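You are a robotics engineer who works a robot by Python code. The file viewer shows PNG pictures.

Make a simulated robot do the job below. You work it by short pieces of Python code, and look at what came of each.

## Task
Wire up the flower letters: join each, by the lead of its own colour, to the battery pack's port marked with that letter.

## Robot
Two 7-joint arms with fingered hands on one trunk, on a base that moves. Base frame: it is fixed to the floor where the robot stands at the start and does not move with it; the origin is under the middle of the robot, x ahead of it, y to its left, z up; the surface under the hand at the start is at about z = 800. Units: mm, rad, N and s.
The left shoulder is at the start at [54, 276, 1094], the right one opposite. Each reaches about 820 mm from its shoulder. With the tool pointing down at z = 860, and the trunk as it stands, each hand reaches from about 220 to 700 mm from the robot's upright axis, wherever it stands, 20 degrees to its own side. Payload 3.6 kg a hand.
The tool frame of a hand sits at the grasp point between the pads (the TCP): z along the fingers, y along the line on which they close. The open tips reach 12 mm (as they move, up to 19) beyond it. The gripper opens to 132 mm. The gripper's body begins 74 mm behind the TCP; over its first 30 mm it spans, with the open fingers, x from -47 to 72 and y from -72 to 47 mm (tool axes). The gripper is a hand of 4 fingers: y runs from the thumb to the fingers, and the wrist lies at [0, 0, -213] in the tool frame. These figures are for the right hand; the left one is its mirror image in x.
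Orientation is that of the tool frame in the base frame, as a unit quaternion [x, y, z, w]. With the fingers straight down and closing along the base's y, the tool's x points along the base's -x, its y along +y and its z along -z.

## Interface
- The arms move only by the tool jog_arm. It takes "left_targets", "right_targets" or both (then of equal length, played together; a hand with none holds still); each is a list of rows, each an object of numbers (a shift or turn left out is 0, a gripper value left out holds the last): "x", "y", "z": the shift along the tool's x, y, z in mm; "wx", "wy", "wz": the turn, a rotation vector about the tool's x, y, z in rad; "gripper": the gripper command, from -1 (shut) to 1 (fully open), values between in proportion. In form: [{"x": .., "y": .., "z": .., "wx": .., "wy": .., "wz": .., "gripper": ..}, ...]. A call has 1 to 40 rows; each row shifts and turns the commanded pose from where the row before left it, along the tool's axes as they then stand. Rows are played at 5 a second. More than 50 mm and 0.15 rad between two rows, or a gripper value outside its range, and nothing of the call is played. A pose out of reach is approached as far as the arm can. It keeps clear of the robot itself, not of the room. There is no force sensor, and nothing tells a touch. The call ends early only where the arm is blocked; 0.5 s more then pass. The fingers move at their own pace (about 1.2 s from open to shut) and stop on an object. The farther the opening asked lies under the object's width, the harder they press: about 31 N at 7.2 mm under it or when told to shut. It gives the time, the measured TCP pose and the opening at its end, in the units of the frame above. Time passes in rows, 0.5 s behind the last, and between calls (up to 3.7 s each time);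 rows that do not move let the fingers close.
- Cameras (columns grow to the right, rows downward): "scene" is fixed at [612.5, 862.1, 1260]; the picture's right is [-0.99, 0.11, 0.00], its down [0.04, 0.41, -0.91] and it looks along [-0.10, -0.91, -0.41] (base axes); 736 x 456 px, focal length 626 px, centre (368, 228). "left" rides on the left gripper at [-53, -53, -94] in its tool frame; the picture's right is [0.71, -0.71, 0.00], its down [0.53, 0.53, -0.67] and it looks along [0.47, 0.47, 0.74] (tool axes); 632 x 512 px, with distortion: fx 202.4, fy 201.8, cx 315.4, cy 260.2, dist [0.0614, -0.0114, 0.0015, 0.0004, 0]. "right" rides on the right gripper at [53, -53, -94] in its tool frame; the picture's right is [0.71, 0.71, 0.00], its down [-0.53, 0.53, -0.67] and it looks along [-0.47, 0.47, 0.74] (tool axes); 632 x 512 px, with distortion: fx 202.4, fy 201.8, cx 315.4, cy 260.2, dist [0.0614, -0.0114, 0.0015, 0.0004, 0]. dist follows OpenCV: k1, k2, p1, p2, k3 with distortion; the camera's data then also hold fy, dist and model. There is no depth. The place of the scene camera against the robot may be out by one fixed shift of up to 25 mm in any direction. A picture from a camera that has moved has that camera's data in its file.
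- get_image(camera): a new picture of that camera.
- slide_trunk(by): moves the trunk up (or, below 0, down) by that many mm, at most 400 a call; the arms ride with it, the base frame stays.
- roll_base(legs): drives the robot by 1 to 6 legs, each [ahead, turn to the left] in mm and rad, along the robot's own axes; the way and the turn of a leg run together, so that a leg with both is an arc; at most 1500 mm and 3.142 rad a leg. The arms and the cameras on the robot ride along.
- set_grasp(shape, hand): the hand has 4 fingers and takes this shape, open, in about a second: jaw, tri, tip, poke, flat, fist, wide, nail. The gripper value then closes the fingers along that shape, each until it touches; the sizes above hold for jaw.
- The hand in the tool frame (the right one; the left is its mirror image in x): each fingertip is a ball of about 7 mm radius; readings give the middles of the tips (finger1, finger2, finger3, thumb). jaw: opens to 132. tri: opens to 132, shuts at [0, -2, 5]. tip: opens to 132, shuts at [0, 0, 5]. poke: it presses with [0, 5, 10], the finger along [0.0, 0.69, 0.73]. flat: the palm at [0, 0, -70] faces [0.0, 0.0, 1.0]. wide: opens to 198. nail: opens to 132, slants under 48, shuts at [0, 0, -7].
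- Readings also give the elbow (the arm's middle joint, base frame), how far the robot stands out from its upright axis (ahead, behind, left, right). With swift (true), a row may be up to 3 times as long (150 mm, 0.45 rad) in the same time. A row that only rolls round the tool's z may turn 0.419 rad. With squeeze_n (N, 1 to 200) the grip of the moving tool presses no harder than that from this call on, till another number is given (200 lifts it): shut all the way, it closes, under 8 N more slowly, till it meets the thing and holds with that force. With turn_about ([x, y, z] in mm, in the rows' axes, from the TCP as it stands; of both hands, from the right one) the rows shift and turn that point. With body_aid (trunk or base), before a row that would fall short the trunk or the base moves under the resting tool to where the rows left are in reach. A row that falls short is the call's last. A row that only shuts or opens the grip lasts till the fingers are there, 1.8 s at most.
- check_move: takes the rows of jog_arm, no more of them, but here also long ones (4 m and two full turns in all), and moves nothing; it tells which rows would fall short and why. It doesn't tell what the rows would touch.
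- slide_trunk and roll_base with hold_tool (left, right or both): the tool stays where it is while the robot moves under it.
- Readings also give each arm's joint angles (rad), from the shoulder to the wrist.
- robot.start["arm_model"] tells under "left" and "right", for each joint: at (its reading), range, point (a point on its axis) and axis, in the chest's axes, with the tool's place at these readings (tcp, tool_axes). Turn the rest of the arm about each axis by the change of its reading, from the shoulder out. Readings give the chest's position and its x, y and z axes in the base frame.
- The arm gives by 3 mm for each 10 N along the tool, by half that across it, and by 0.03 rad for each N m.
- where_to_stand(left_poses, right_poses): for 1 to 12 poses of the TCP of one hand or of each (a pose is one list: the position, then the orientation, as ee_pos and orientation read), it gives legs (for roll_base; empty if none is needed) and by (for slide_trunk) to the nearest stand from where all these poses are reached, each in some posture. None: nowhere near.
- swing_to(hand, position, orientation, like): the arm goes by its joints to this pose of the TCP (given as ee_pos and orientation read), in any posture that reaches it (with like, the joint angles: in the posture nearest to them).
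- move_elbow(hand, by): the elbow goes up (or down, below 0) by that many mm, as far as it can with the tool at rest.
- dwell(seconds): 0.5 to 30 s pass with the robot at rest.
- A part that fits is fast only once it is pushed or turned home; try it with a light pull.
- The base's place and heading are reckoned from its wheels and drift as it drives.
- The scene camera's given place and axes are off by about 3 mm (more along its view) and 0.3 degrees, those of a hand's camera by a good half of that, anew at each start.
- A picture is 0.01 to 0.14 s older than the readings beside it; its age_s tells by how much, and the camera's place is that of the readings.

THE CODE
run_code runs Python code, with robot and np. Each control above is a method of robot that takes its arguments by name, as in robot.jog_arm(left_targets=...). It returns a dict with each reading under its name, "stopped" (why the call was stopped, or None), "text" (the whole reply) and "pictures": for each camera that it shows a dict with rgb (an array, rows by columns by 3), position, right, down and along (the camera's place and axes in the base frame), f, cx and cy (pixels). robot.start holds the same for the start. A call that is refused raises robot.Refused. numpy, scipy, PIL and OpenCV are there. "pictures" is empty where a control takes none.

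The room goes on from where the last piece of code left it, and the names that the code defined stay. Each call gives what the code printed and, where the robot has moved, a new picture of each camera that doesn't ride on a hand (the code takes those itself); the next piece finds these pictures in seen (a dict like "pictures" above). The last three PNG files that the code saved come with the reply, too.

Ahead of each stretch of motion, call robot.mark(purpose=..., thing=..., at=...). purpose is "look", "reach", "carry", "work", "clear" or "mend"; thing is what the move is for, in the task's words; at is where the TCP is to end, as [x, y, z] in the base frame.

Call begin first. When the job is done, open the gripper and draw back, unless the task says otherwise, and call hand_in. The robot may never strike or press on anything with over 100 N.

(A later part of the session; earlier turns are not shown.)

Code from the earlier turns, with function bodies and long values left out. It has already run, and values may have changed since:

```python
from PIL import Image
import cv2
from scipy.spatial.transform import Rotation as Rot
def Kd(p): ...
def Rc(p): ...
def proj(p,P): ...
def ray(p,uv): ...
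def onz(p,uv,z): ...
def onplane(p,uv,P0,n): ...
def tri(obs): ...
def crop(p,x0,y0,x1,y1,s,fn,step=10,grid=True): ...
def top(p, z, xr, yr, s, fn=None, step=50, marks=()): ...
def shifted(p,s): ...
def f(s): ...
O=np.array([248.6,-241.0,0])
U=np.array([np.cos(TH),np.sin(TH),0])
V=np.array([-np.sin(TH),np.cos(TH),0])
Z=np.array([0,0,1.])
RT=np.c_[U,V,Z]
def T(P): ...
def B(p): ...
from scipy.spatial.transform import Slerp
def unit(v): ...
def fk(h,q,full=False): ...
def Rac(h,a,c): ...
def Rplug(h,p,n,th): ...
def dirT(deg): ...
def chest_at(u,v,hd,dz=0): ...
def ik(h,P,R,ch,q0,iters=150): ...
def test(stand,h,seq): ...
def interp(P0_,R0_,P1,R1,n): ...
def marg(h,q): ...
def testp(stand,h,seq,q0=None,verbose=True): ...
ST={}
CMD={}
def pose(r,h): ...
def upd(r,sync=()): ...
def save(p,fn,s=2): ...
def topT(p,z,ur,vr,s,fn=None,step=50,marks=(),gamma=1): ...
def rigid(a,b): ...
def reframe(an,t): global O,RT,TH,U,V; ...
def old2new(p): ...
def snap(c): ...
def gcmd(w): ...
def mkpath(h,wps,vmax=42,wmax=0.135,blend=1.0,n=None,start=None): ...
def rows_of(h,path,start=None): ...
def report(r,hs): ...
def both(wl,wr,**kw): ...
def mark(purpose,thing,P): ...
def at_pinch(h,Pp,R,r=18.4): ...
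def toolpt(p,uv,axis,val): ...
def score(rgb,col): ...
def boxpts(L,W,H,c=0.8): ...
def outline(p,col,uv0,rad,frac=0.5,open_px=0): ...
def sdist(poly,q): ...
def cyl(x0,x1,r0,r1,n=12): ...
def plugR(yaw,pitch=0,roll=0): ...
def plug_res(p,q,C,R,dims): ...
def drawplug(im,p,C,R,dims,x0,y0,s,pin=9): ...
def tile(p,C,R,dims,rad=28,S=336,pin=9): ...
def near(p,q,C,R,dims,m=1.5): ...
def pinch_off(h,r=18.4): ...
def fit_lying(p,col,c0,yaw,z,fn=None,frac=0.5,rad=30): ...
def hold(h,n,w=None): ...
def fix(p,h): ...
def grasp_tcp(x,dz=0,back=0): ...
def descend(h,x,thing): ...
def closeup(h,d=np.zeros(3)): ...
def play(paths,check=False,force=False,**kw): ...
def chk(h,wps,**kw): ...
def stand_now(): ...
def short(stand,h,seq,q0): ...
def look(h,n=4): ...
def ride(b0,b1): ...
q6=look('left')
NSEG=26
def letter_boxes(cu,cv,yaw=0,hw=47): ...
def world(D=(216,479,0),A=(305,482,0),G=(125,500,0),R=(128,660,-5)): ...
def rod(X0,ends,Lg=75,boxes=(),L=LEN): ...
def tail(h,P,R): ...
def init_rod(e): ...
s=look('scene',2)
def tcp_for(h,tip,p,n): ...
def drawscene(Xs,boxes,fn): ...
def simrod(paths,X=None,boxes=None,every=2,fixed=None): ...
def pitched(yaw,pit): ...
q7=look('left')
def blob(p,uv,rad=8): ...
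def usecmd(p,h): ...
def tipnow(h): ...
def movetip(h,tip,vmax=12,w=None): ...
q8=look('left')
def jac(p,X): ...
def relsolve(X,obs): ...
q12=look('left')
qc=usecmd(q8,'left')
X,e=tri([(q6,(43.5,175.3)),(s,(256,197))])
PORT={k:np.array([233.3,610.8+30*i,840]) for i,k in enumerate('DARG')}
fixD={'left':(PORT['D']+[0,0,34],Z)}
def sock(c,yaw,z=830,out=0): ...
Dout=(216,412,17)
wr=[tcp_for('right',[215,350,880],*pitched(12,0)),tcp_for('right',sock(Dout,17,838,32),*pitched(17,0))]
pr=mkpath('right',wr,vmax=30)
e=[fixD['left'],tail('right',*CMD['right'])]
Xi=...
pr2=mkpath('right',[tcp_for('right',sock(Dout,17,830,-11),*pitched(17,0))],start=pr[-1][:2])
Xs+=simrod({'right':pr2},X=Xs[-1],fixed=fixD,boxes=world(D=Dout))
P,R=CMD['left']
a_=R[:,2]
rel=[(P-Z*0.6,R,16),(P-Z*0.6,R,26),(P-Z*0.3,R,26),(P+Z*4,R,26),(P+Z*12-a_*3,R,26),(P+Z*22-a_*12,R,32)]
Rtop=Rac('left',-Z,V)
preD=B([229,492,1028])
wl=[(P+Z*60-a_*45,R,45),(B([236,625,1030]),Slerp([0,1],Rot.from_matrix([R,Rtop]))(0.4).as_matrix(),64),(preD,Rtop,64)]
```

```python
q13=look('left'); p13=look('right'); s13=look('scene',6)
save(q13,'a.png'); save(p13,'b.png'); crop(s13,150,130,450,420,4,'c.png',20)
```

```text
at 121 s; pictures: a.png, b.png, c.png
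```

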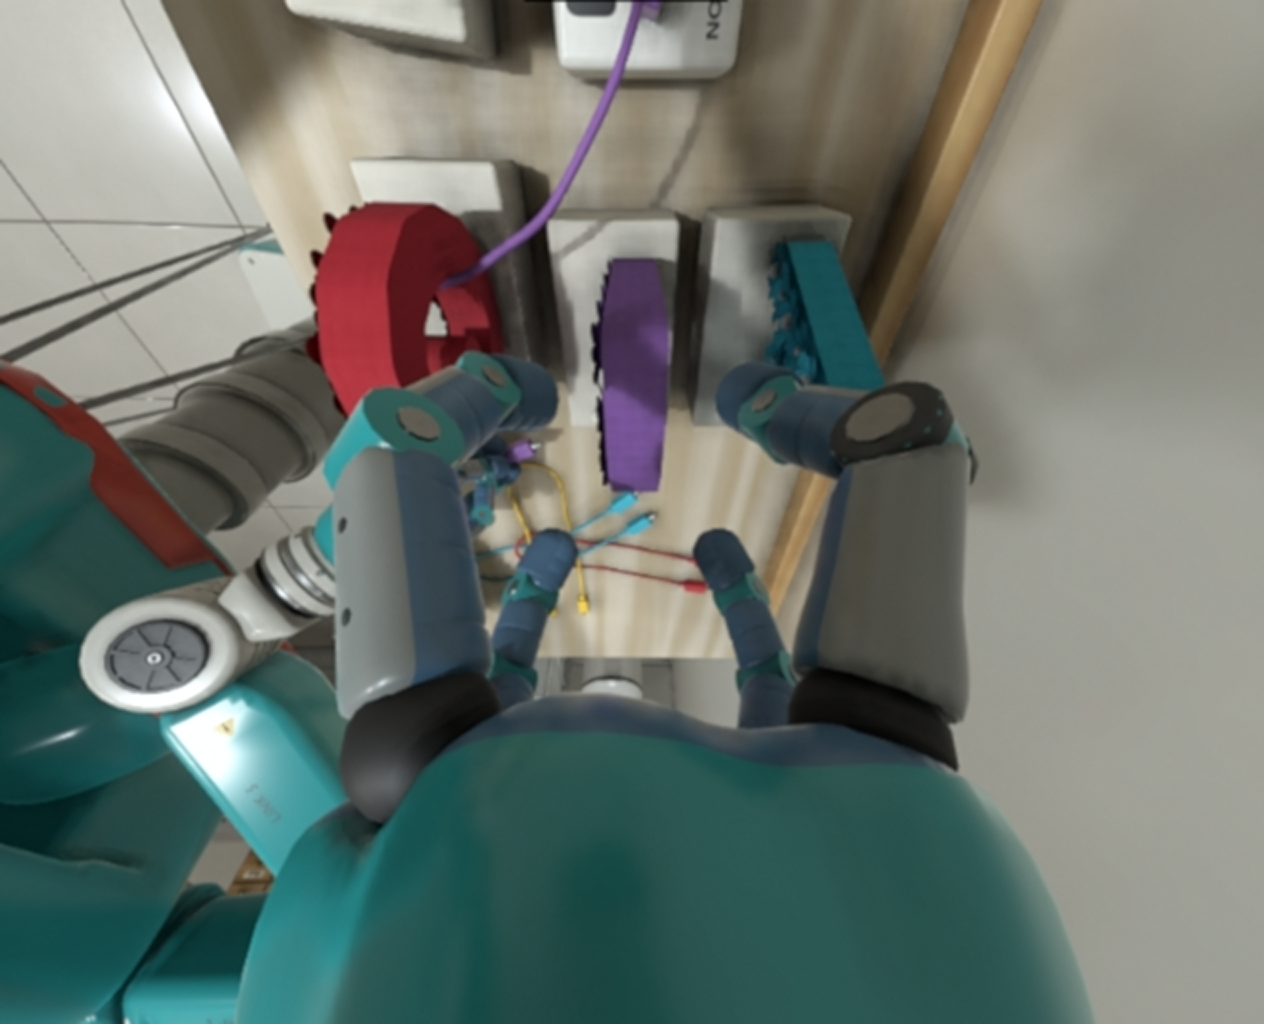

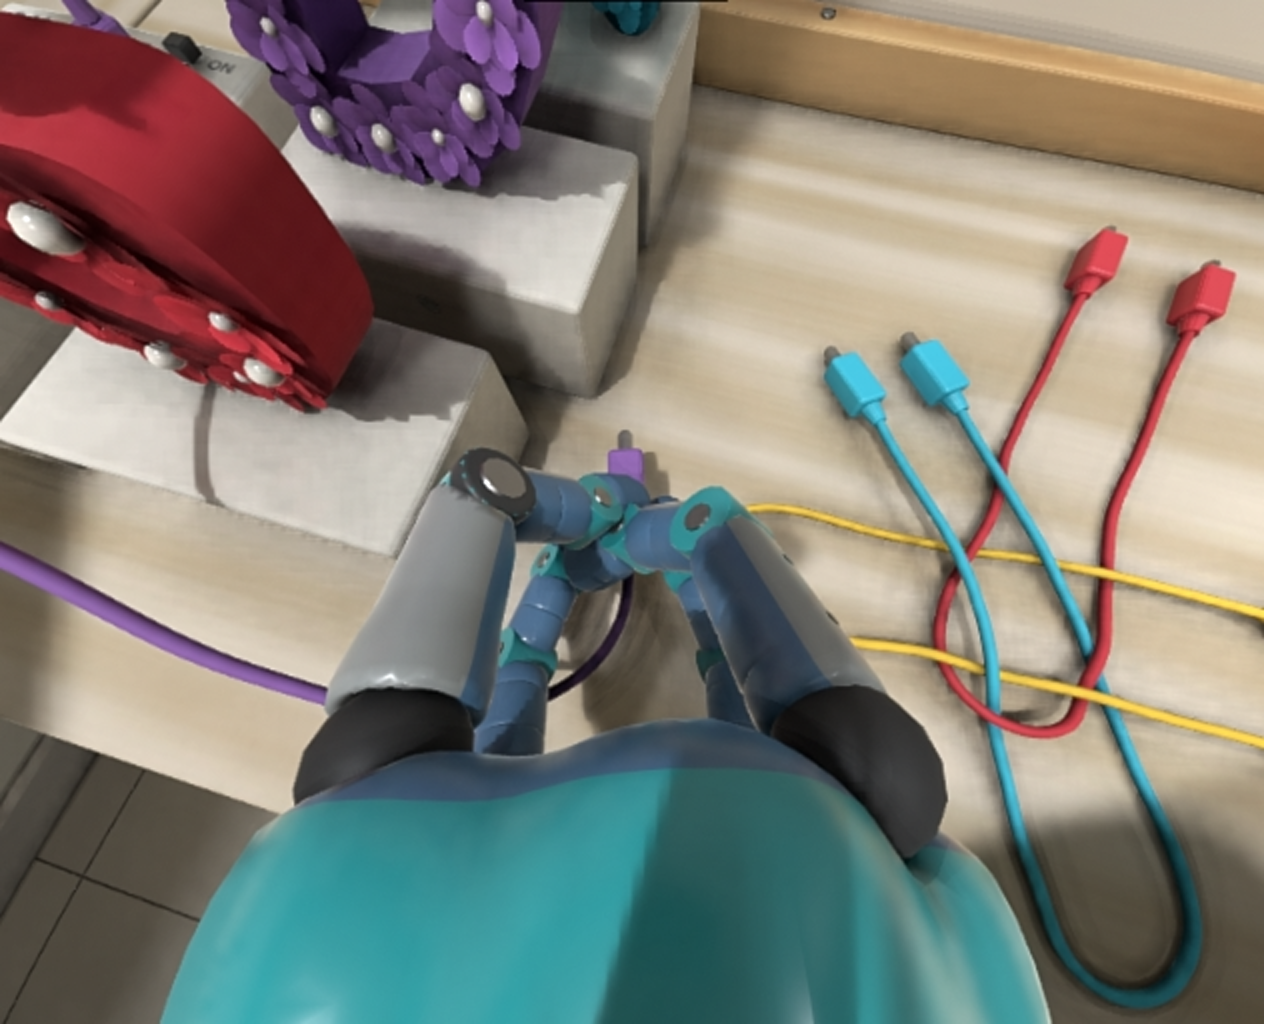

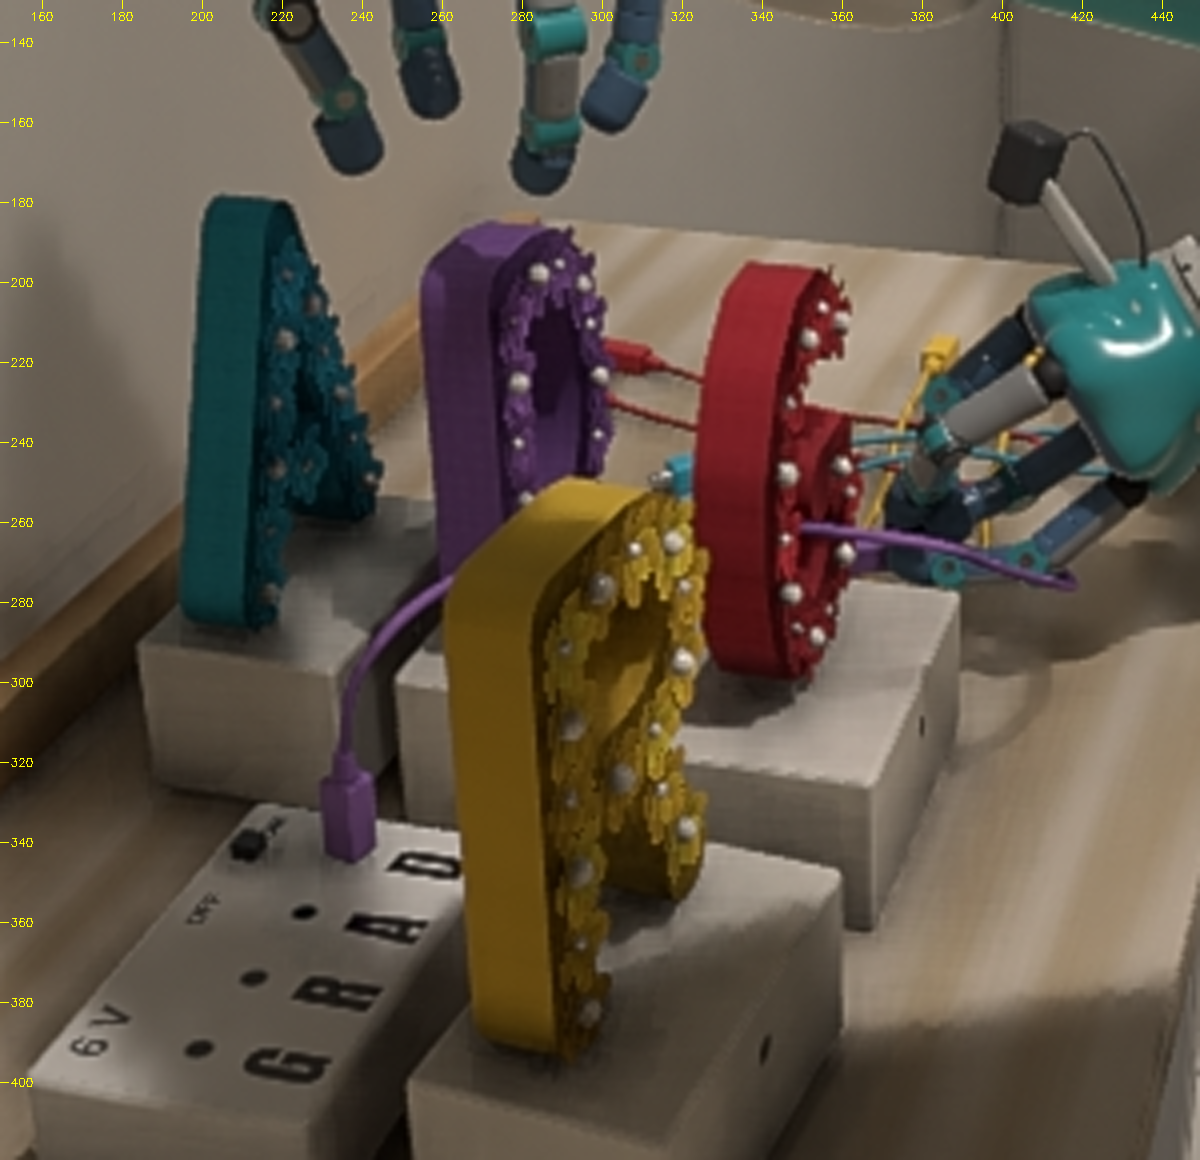

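```python
print(ST['r']['right_fingertips'])
crop(p13,250,190,380,330,7,'a.png',10)
Xs0=simrod({'right':[CMD['right']+(0,)]},X=Xs[3],fixed=fixD,boxes=[b for i,b in enumerate(world()) if i!=5])[-1]
def over(p,X,box,s):
    im=crop(p,*box,s,'t.png',20); uv=(proj(p,O+X@RT.T)-box[:2]+.5)*s
    for q in uv: cv2.circle(im,(int(q[0]),int(q[1])),2,(0,255,0),-1)
    return im
Image.fromarray(over(q13,Xs0,(140,0,400,270),4)).save('b.png')
Image.fromarray(over(s13,Xs0,(220,180,450,360),5)).save('c.png')
print(Xs0)
```

```text
[[-15.1, -0.1, -15.0], [0.0, 13.0, 4.1], [-13.9, 0.8, 4.2], [-0.4, -1.3, -4.4]]
[[233.3 610.8 874. ]
 [233.3 610.8 890.3]
 [230.2 602.6 903.9]
 [225.1 589.6 912.4]
 [219.4 574.7 915.9]
 [213.3 559.5 915.7]
 [207.2 544.6 912.9]
 [201.1 530.1 908.3]
 [194.9 516.1 902.5]
 [188.4 502.5 896. ]
 [181.6 489.4 888.8]
 [174.3 476.9 881.2]
 [166.3 465.2 873. ]
 [157.5 454.5 864.2]
 [147.7 445.6 854.6]
 [137.  439.  844.1]
 [125.2 435.7 833.3]
 [112.4 433.6 823.3]
 [ 98.7 431.  814.7]
 [ 84.5 426.  808.6]
 [ 71.1 417.1 806.3]
 [ 61.7 404.2 809. ]
 [ 60.  390.  816.5]
 [ 67.2 379.1 826. ]
 [ 80.5 374.3 833.8]
 [ 96.1 375.4 838. ]
 [111.8 380.1 838. ]]
at 121 s; pictures: b.png, t.png, c.png
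```

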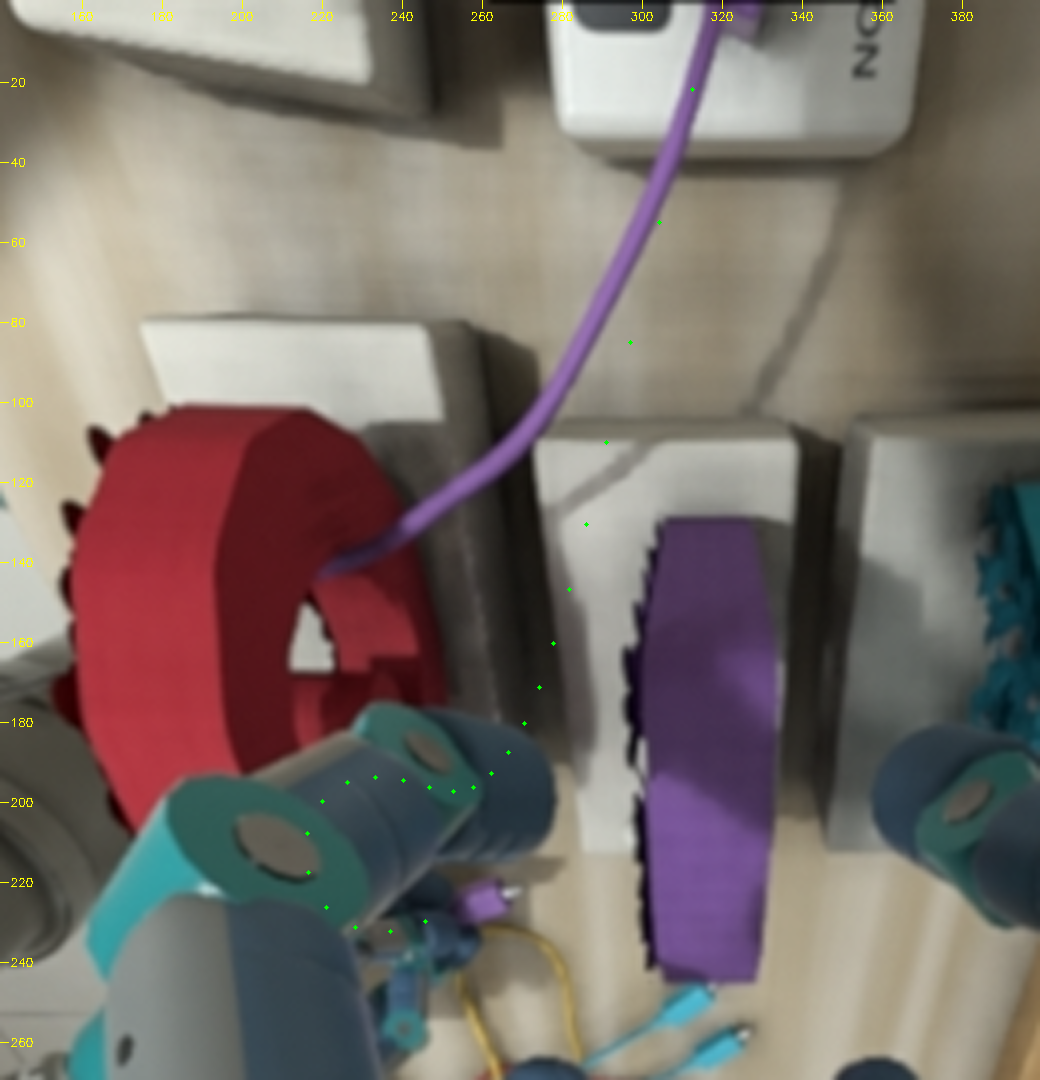

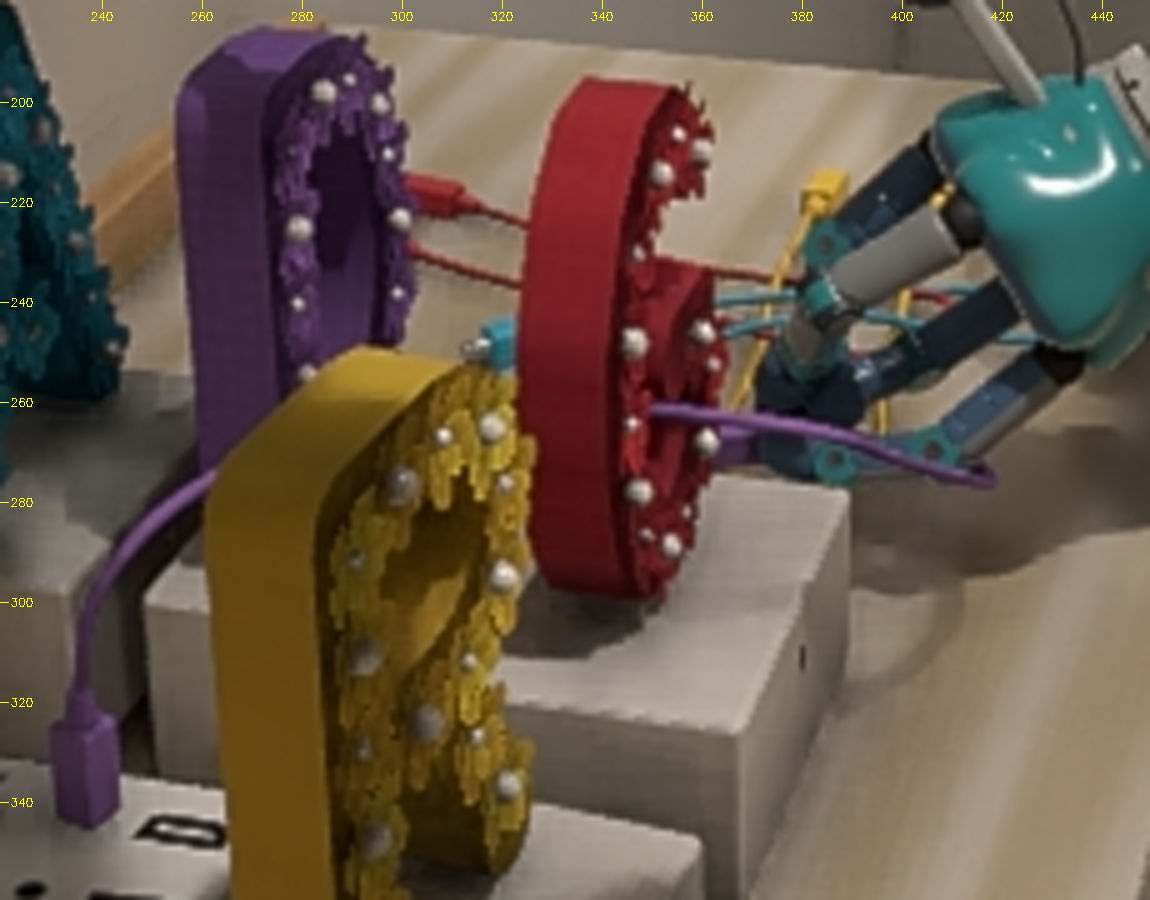

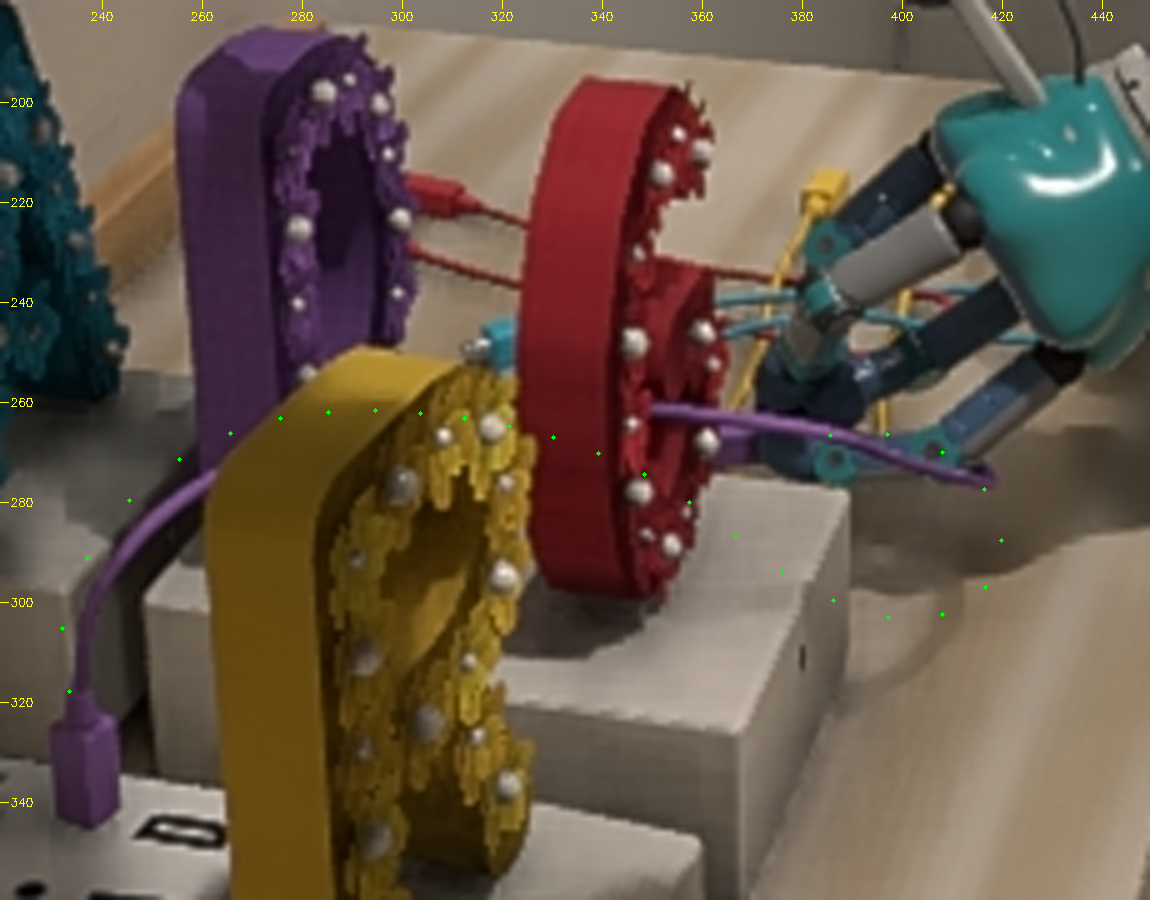

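```python
sc_pts=np.array([(236,316),(237.5,300),(241,291),(247,283),(254,277),(261,274.5)])
lf=np.array([(317,5),(311,28),(304,48),(295,67),(286,85),(278,101),(270,111),(260,118),(250,124),(240,131),(232,137),(222,142)])
def match(pa,A,pb,Bp):
    Bd=np.array([np.interp(np.linspace(0,len(Bp)-1,200),range(len(Bp)),Bp[:,k]) for k in (0,1)]).T
    for a in A:
        best=min((tri([(pa,a),(pb,b)]) for b in Bd[::2]),key=lambda o:np.abs(o[1]).sum()); print(a,T(best[0]),np.abs(best[1]).max())
match(s13,sc_pts[2:],q13,lf)
print('back of G',T(onplane(q13,(226,140),B([150,0,0]),U)),'front of G',T(onplane(s13,(351,261.5),B([120,0,0]),U)))
rp=np.array([(0,277),(30,292),(60,308),(90,323),(120,335),(160,347)])
sc2=np.array([(352,261.5),(360,262),(370,263),(380,264),(390,266),(400,270),(410,274),(418,276)])
match(p13,rp,s13,sc2)
print('G counter', [T(onplane(q13,uv,B([150,0,0]),U)) for uv in ((217,143),(243,148),(243,165),(232,165),(213,178))])
crop(p13,250,190,380,330,7,'a.png',10)
```

```text
[241. 291.] [227.9 597.7 902. ] 0.2
[247. 283.] [224.3 588.6 907.7] 0.3
[254. 277.] [219.6 579.4 911.2] 0.2
[261.  274.5] [214.  571.5 911.1] 0.3
back of G [150.  524.5 918.7] front of G [120.  526.9 917.8]
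[  0 277] [ 71.4 482.9 890.9] 0.2
[ 30 292] [ 68.3 476.3 886. ] 0.5
[ 60 308] [ 64.9 468.9 880.7] 0.3
[ 90 323] [ 61.1 460.8 874.7] 0.2
[120 335] [ 58.3 451.6 869.1] 0.2
[160 347] [ 55.6 438.2 861. ] 0.4
G counter [array([150. , 526.4, 938.4]), array([150. , 509.2, 878.5]), array([150. , 496.3, 891.1]), array([150. , 505.1, 920.7]), array([150. , 508.8, 963.7])]
at 121 s; pictures: a.png
```

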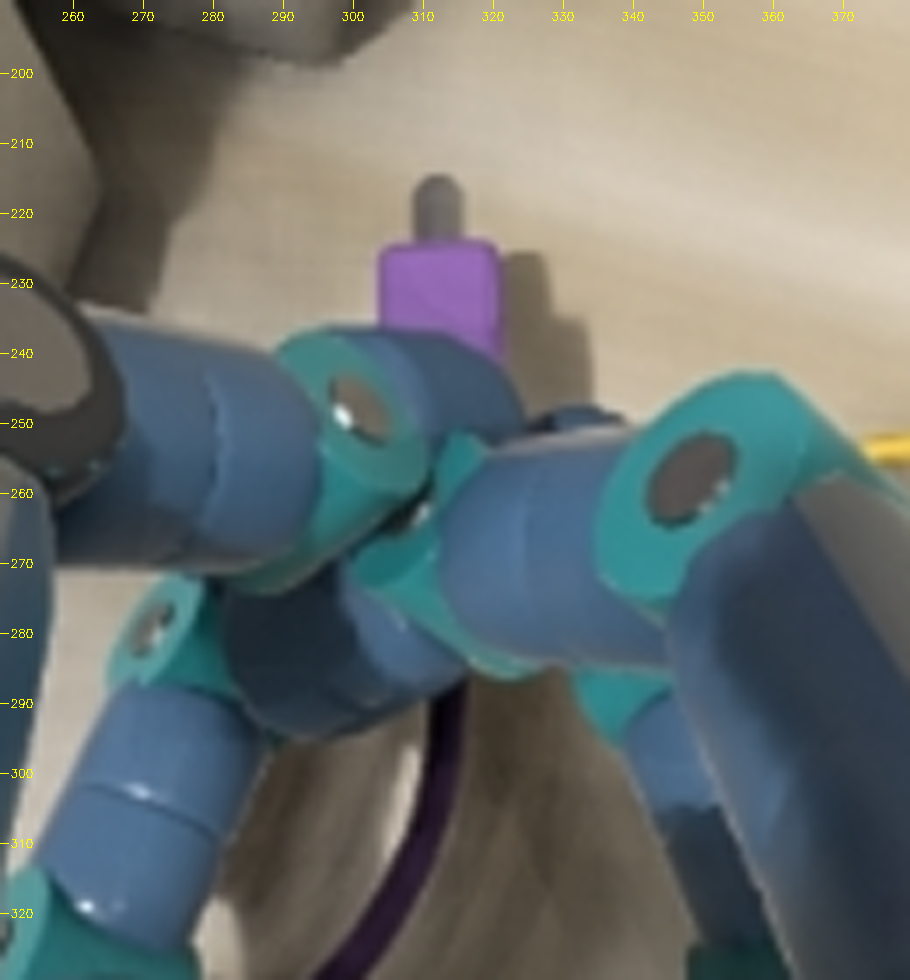

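```python
obs=np.array([(233.3,610.8,874),(228,598,902),(214,571.5,911),(150,524.5,918.7),(71.4,482.9,891),(61,461,875),(55.6,438,861),(66,390,842),tuple(tail('right',*CMD['right'])[0])])
def resample(P,n=NSEG):
    s=np.r_[0,np.cumsum(np.linalg.norm(np.diff(P,axis=0),axis=1))]; t=np.linspace(0,s[-1],n+1)
    return np.array([np.interp(t,s,P[:,k]) for k in range(3)]).T,s[-1]
Xo,Lo=resample(obs); print(Lo)
e=[fixD['left'],tail('right',*CMD['right'])]
nb=[b for i,b in enumerate(world()) if i!=5]
res=[]
for Lg in (80,100,130,200):
    X=rod(Xo,e,Lg,nb,420); res.append(X); print(Lg,X[[4,10,15,19]].round().tolist())
drawscene(res+[Xo],world(),'a.png')
crop(q7,260,255,370,360,8,'b.png',10)
```

```text
391.6091863625179
80 [[197.0, 592.0, 911.0], [121.0, 549.0, 871.0], [70.0, 500.0, 833.0], [47.0, 442.0, 820.0]]
100 [[202.0, 594.0, 919.0], [122.0, 547.0, 897.0], [68.0, 497.0, 863.0], [44.0, 441.0, 844.0]]
130 [[208.0, 594.0, 925.0], [130.0, 539.0, 927.0], [74.0, 487.0, 901.0], [48.0, 435.0, 874.0]]
200 [[210.0, 593.0, 927.0], [136.0, 534.0, 938.0], [81.0, 480.0, 916.0], [54.0, 430.0, 887.0]]
at 121 s; pictures: a.png, b.png
```

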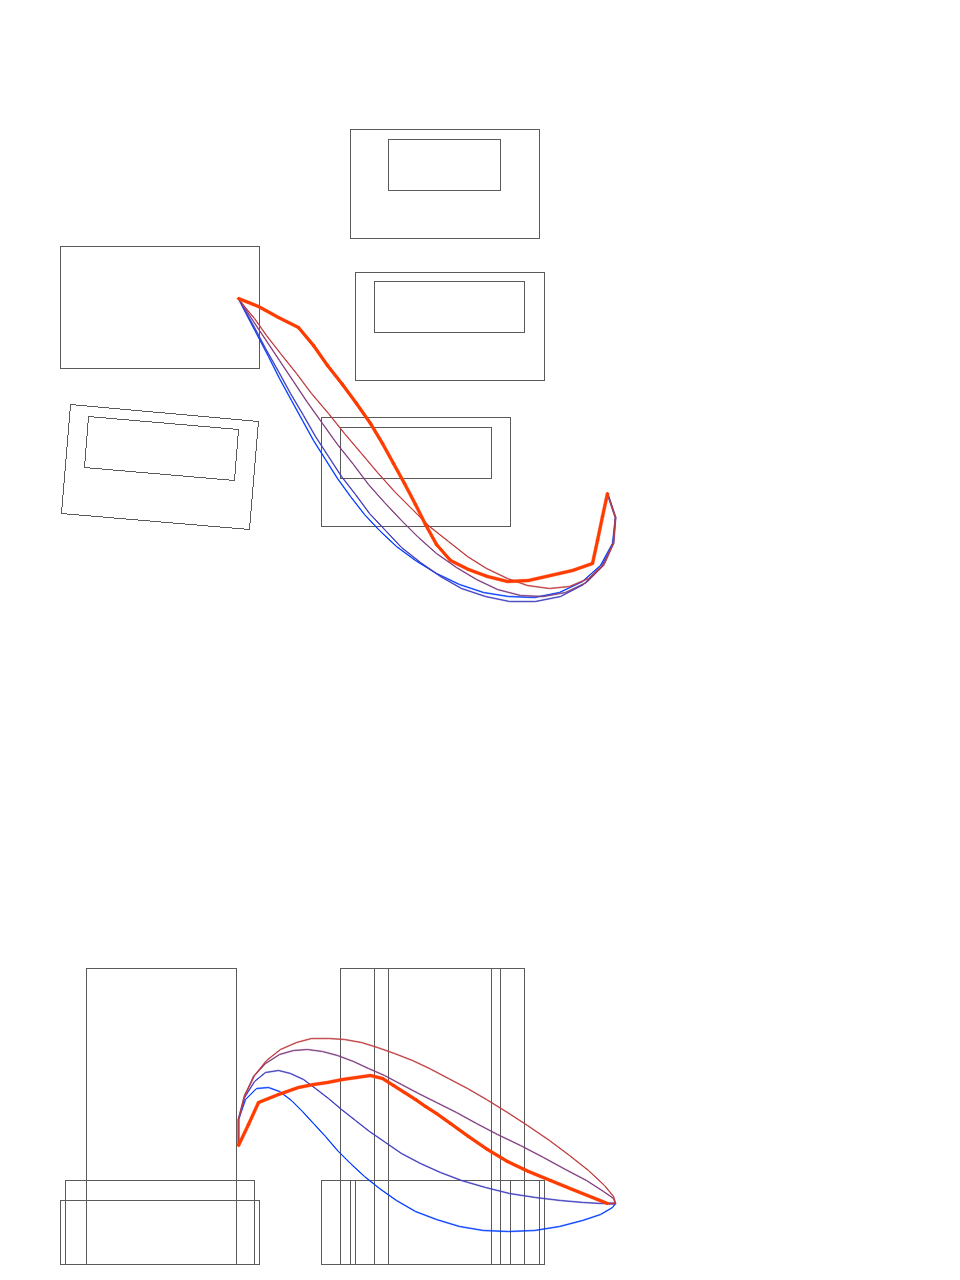

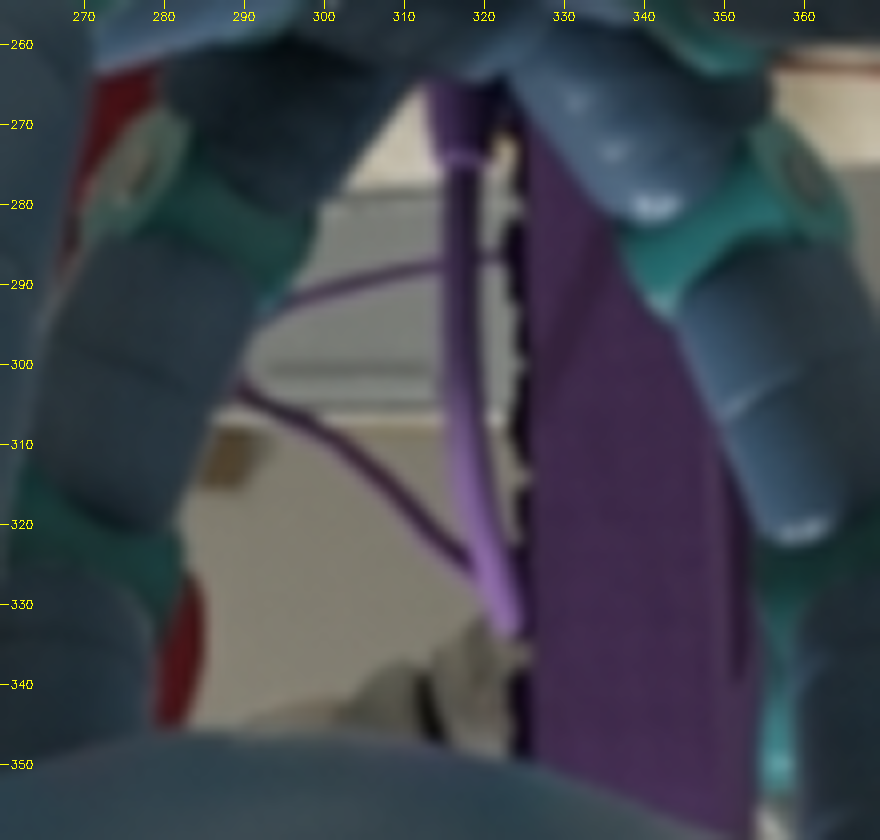

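```python
qc=usecmd(q13,'left')
print('D top',[T(onz(qc,uv,984))[:2] for uv in ((300,165),(335,165),(300,195),(333.5,195),(302,220),(331.5,220),(305,244),(328,244))])
print('D plinth',[T(onz(qc,uv,850))[:2] for uv in ((273.5,109),(338.5,109),(285,212))])
print('A plinth',[T(onz(qc,uv,850))[:2] for uv in ((355,107),(425,107),(346.5,212))])
print('G plinth',[T(onz(qc,uv,850))[:2] for uv in ((175,80),(245,80))])
pc=usecmd(p13,'right')
for z in (848,850,854): print(z,'D',[T(onz(pc,uv,z))[:2] for uv in ((289.5,153.5),(318,76))],'G',[T(onz(pc,uv,z))[:2] for uv in ((196,277),(243,175),(0,220))])
print('D foot',T(onz(pc,(298,198),800)),'G foot',T(onz(pc,(263,217),800)))
g=dict(p13); g['rgb']=(255*(p13['rgb']/255.)**0.55).astype(np.uint8); crop(g,170,110,330,230,7,'a.png',10)
topT(qc,984,(180,280),(400,560),6,'b.png',step=10,marks=[(229+a,492+b) for a in(-20,20) for b in (-20,20)]);
```

```text
D top [array([217. , 525.1]), array([239.5, 525.2]), array([216. , 505.3]), array([239.8, 505.3]), array([216.5, 485.1]), array([239.5, 485.1]), array([218.1, 461.6]), array([237.9, 461.7])]
D plinth [array([182. , 539.6]), array([251.2, 539.9]), array([181.7, 419.2])]
A plinth [array([268.4, 541.4]), array([341.6, 540.3]), array([273. , 419.5])]
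G plinth [array([ 89.4, 559.8]), array([157.3, 561.4])]
848 D [array([188.7, 421.8]), array([261.1, 423.1])] G [array([ 89.8, 445.7]), array([162.8, 446.1]), array([ 89. , 569.2])]
850 D [array([187., 421.]), array([258.2, 422.3])] G [array([ 89.8, 444.5]), array([161.6, 444.9]), array([ 89. , 565.9])]
854 D [array([183.7, 419.3]), array([252.5, 420.6])] G [array([ 89.8, 442. ]), array([159.1, 442.4]), array([ 89.1, 559.3])]
D foot [184.8 418.6 800. ] G foot [157.1 442.7 800. ]
at 121 s; pictures: a.png, b.png
```

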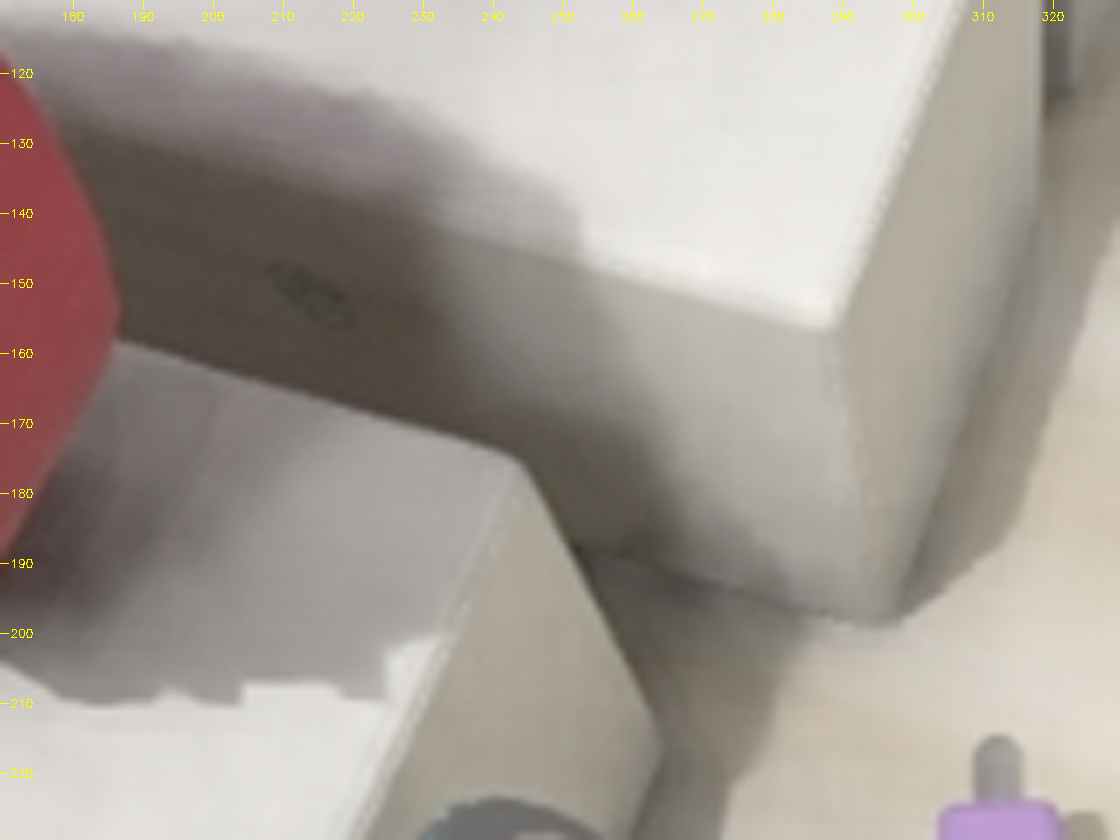

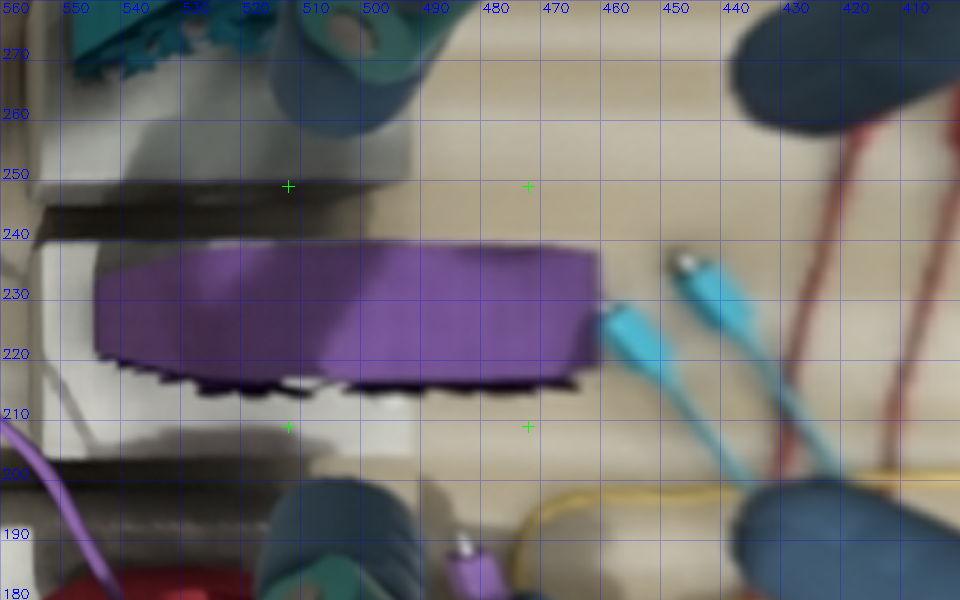

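```python
print('D socket',T(onplane(pc,(214,151.5),B([184,0,0]),U)))
Pg=B([228,494,975])
mark('reach','letter D',Pg)
pth=mkpath('left',[(Pg,Rtop,64)],vmax=22); pth+=[(Pg,Rtop,0)]
r=play({'left':pth}); print(r['left_fingertips'])
q14=look('left'); s14=look('scene',4)
save(q14,'a.png'); crop(s14,180,100,400,340,4,'b.png',20)
```

```text
D socket [184.  483.4 834.1]
left tcp [227.5 493.5 973.2] err [-0.5 -0.5 -1.8] rot [-2.  9. -4.] gap 36.4 q [ 1.64  1.18 -1.27  1.76 -1.32  1.63  1.84] el [  64.  732. 1164.]
[[-24.3, -0.4, 4.6], [-0.9, 24.1, 4.5], [22.7, -0.2, 4.4], [0.4, -22.1, 3.4]]
at 127 s; pictures: scene, a.png, b.png
```

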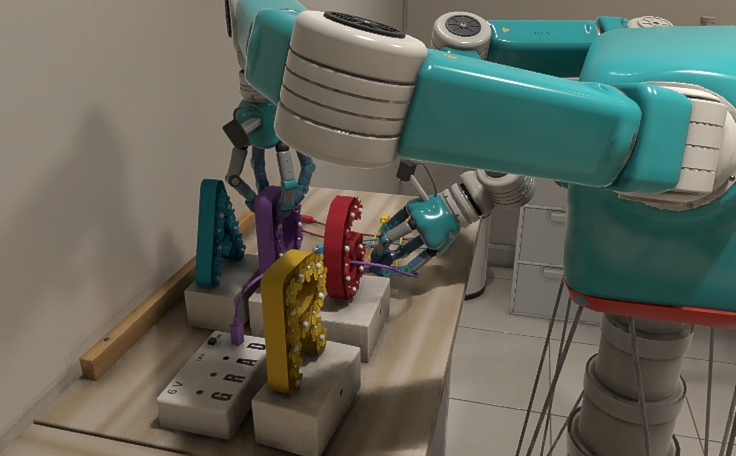

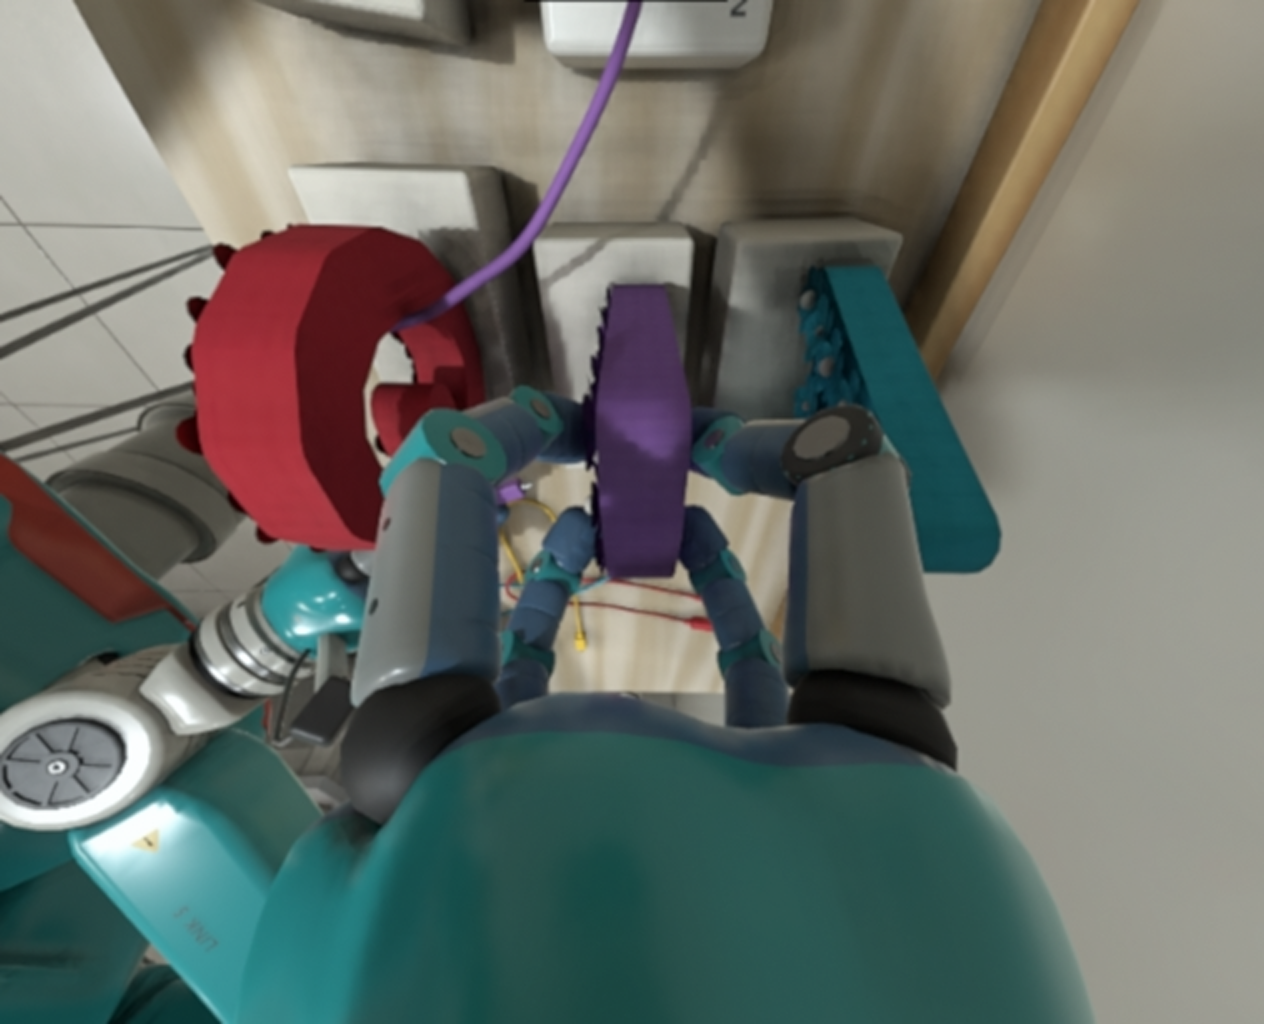

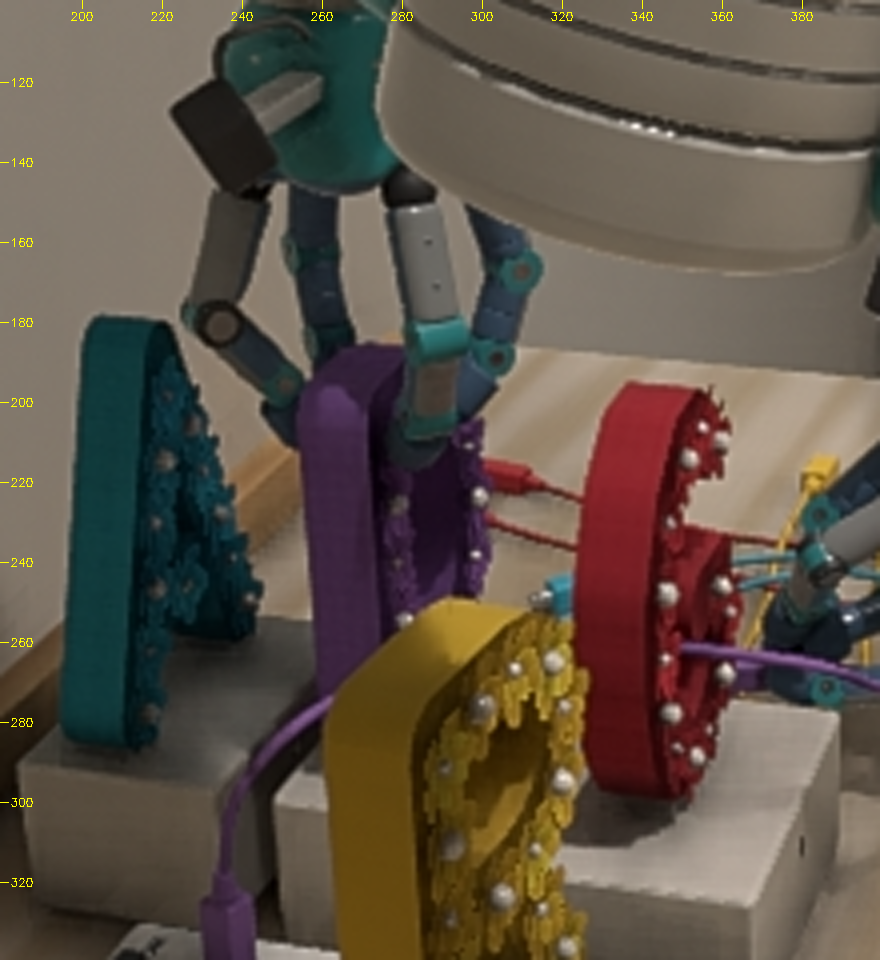

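```python
GRIP={'P':CMD['left'][0].copy(),'R':CMD['left'][1].copy(),'c':(217,479.5,0)}
def letter_pose(c,dz=0):
    c0=GRIP['c']; M=Rot.from_euler('z',c[2]-c0[2],degrees=True).as_matrix()
    return B([c[0],c[1],0])+M@(GRIP['P']-B([c0[0],c0[1],0]))+Z*dz, M@GRIP['R']
Dout=(218,413,17)
wl=[letter_pose(GRIP['c'],7)+(0,6),letter_pose(Dout,7)+(0,16),letter_pose(Dout,-0.5)+(0,5)]
mark('carry','letter D',wl[-1][0])
r=play({'left':mkpath('left',wl,wmax=0.07)}); print(r['left_fingertips'])
```

```text
left tcp [225.3 430.6 975.3] err [1.1 0.5 0.8] rot [ 0.  0. -5.] gap 36.3 q [ 1.7   1.02 -1.3   1.72 -1.32  1.62  2.26] el [  88.  683. 1170.]
[[-24.3, -0.4, 4.6], [-0.9, 24.1, 4.5], [22.7, -0.2, 4.4], [0.4, -22.1, 3.4]]
at 129 s; pictures: scene
```

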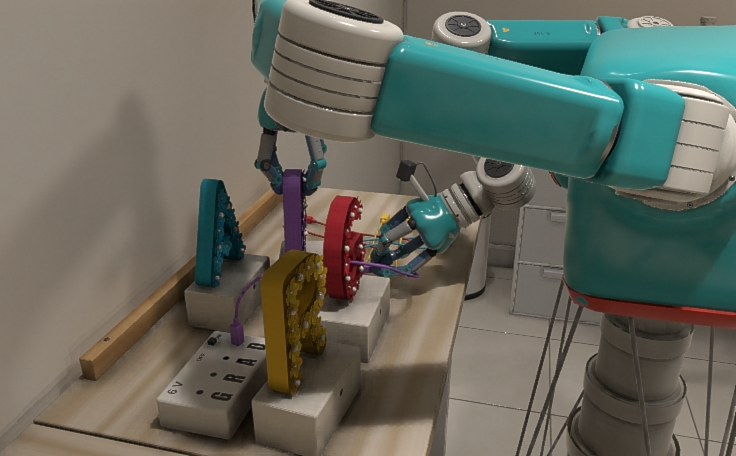

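```python
q15=look('left'); p15=look('right')
save(q15,'a.png'); g=dict(p15); g['rgb']=(255*(p15['rgb']/255.)**0.8).astype(np.uint8); crop(g,210,100,420,260,5,'b.png',10)
```

```text
at 131 s; pictures: a.png, b.png
```

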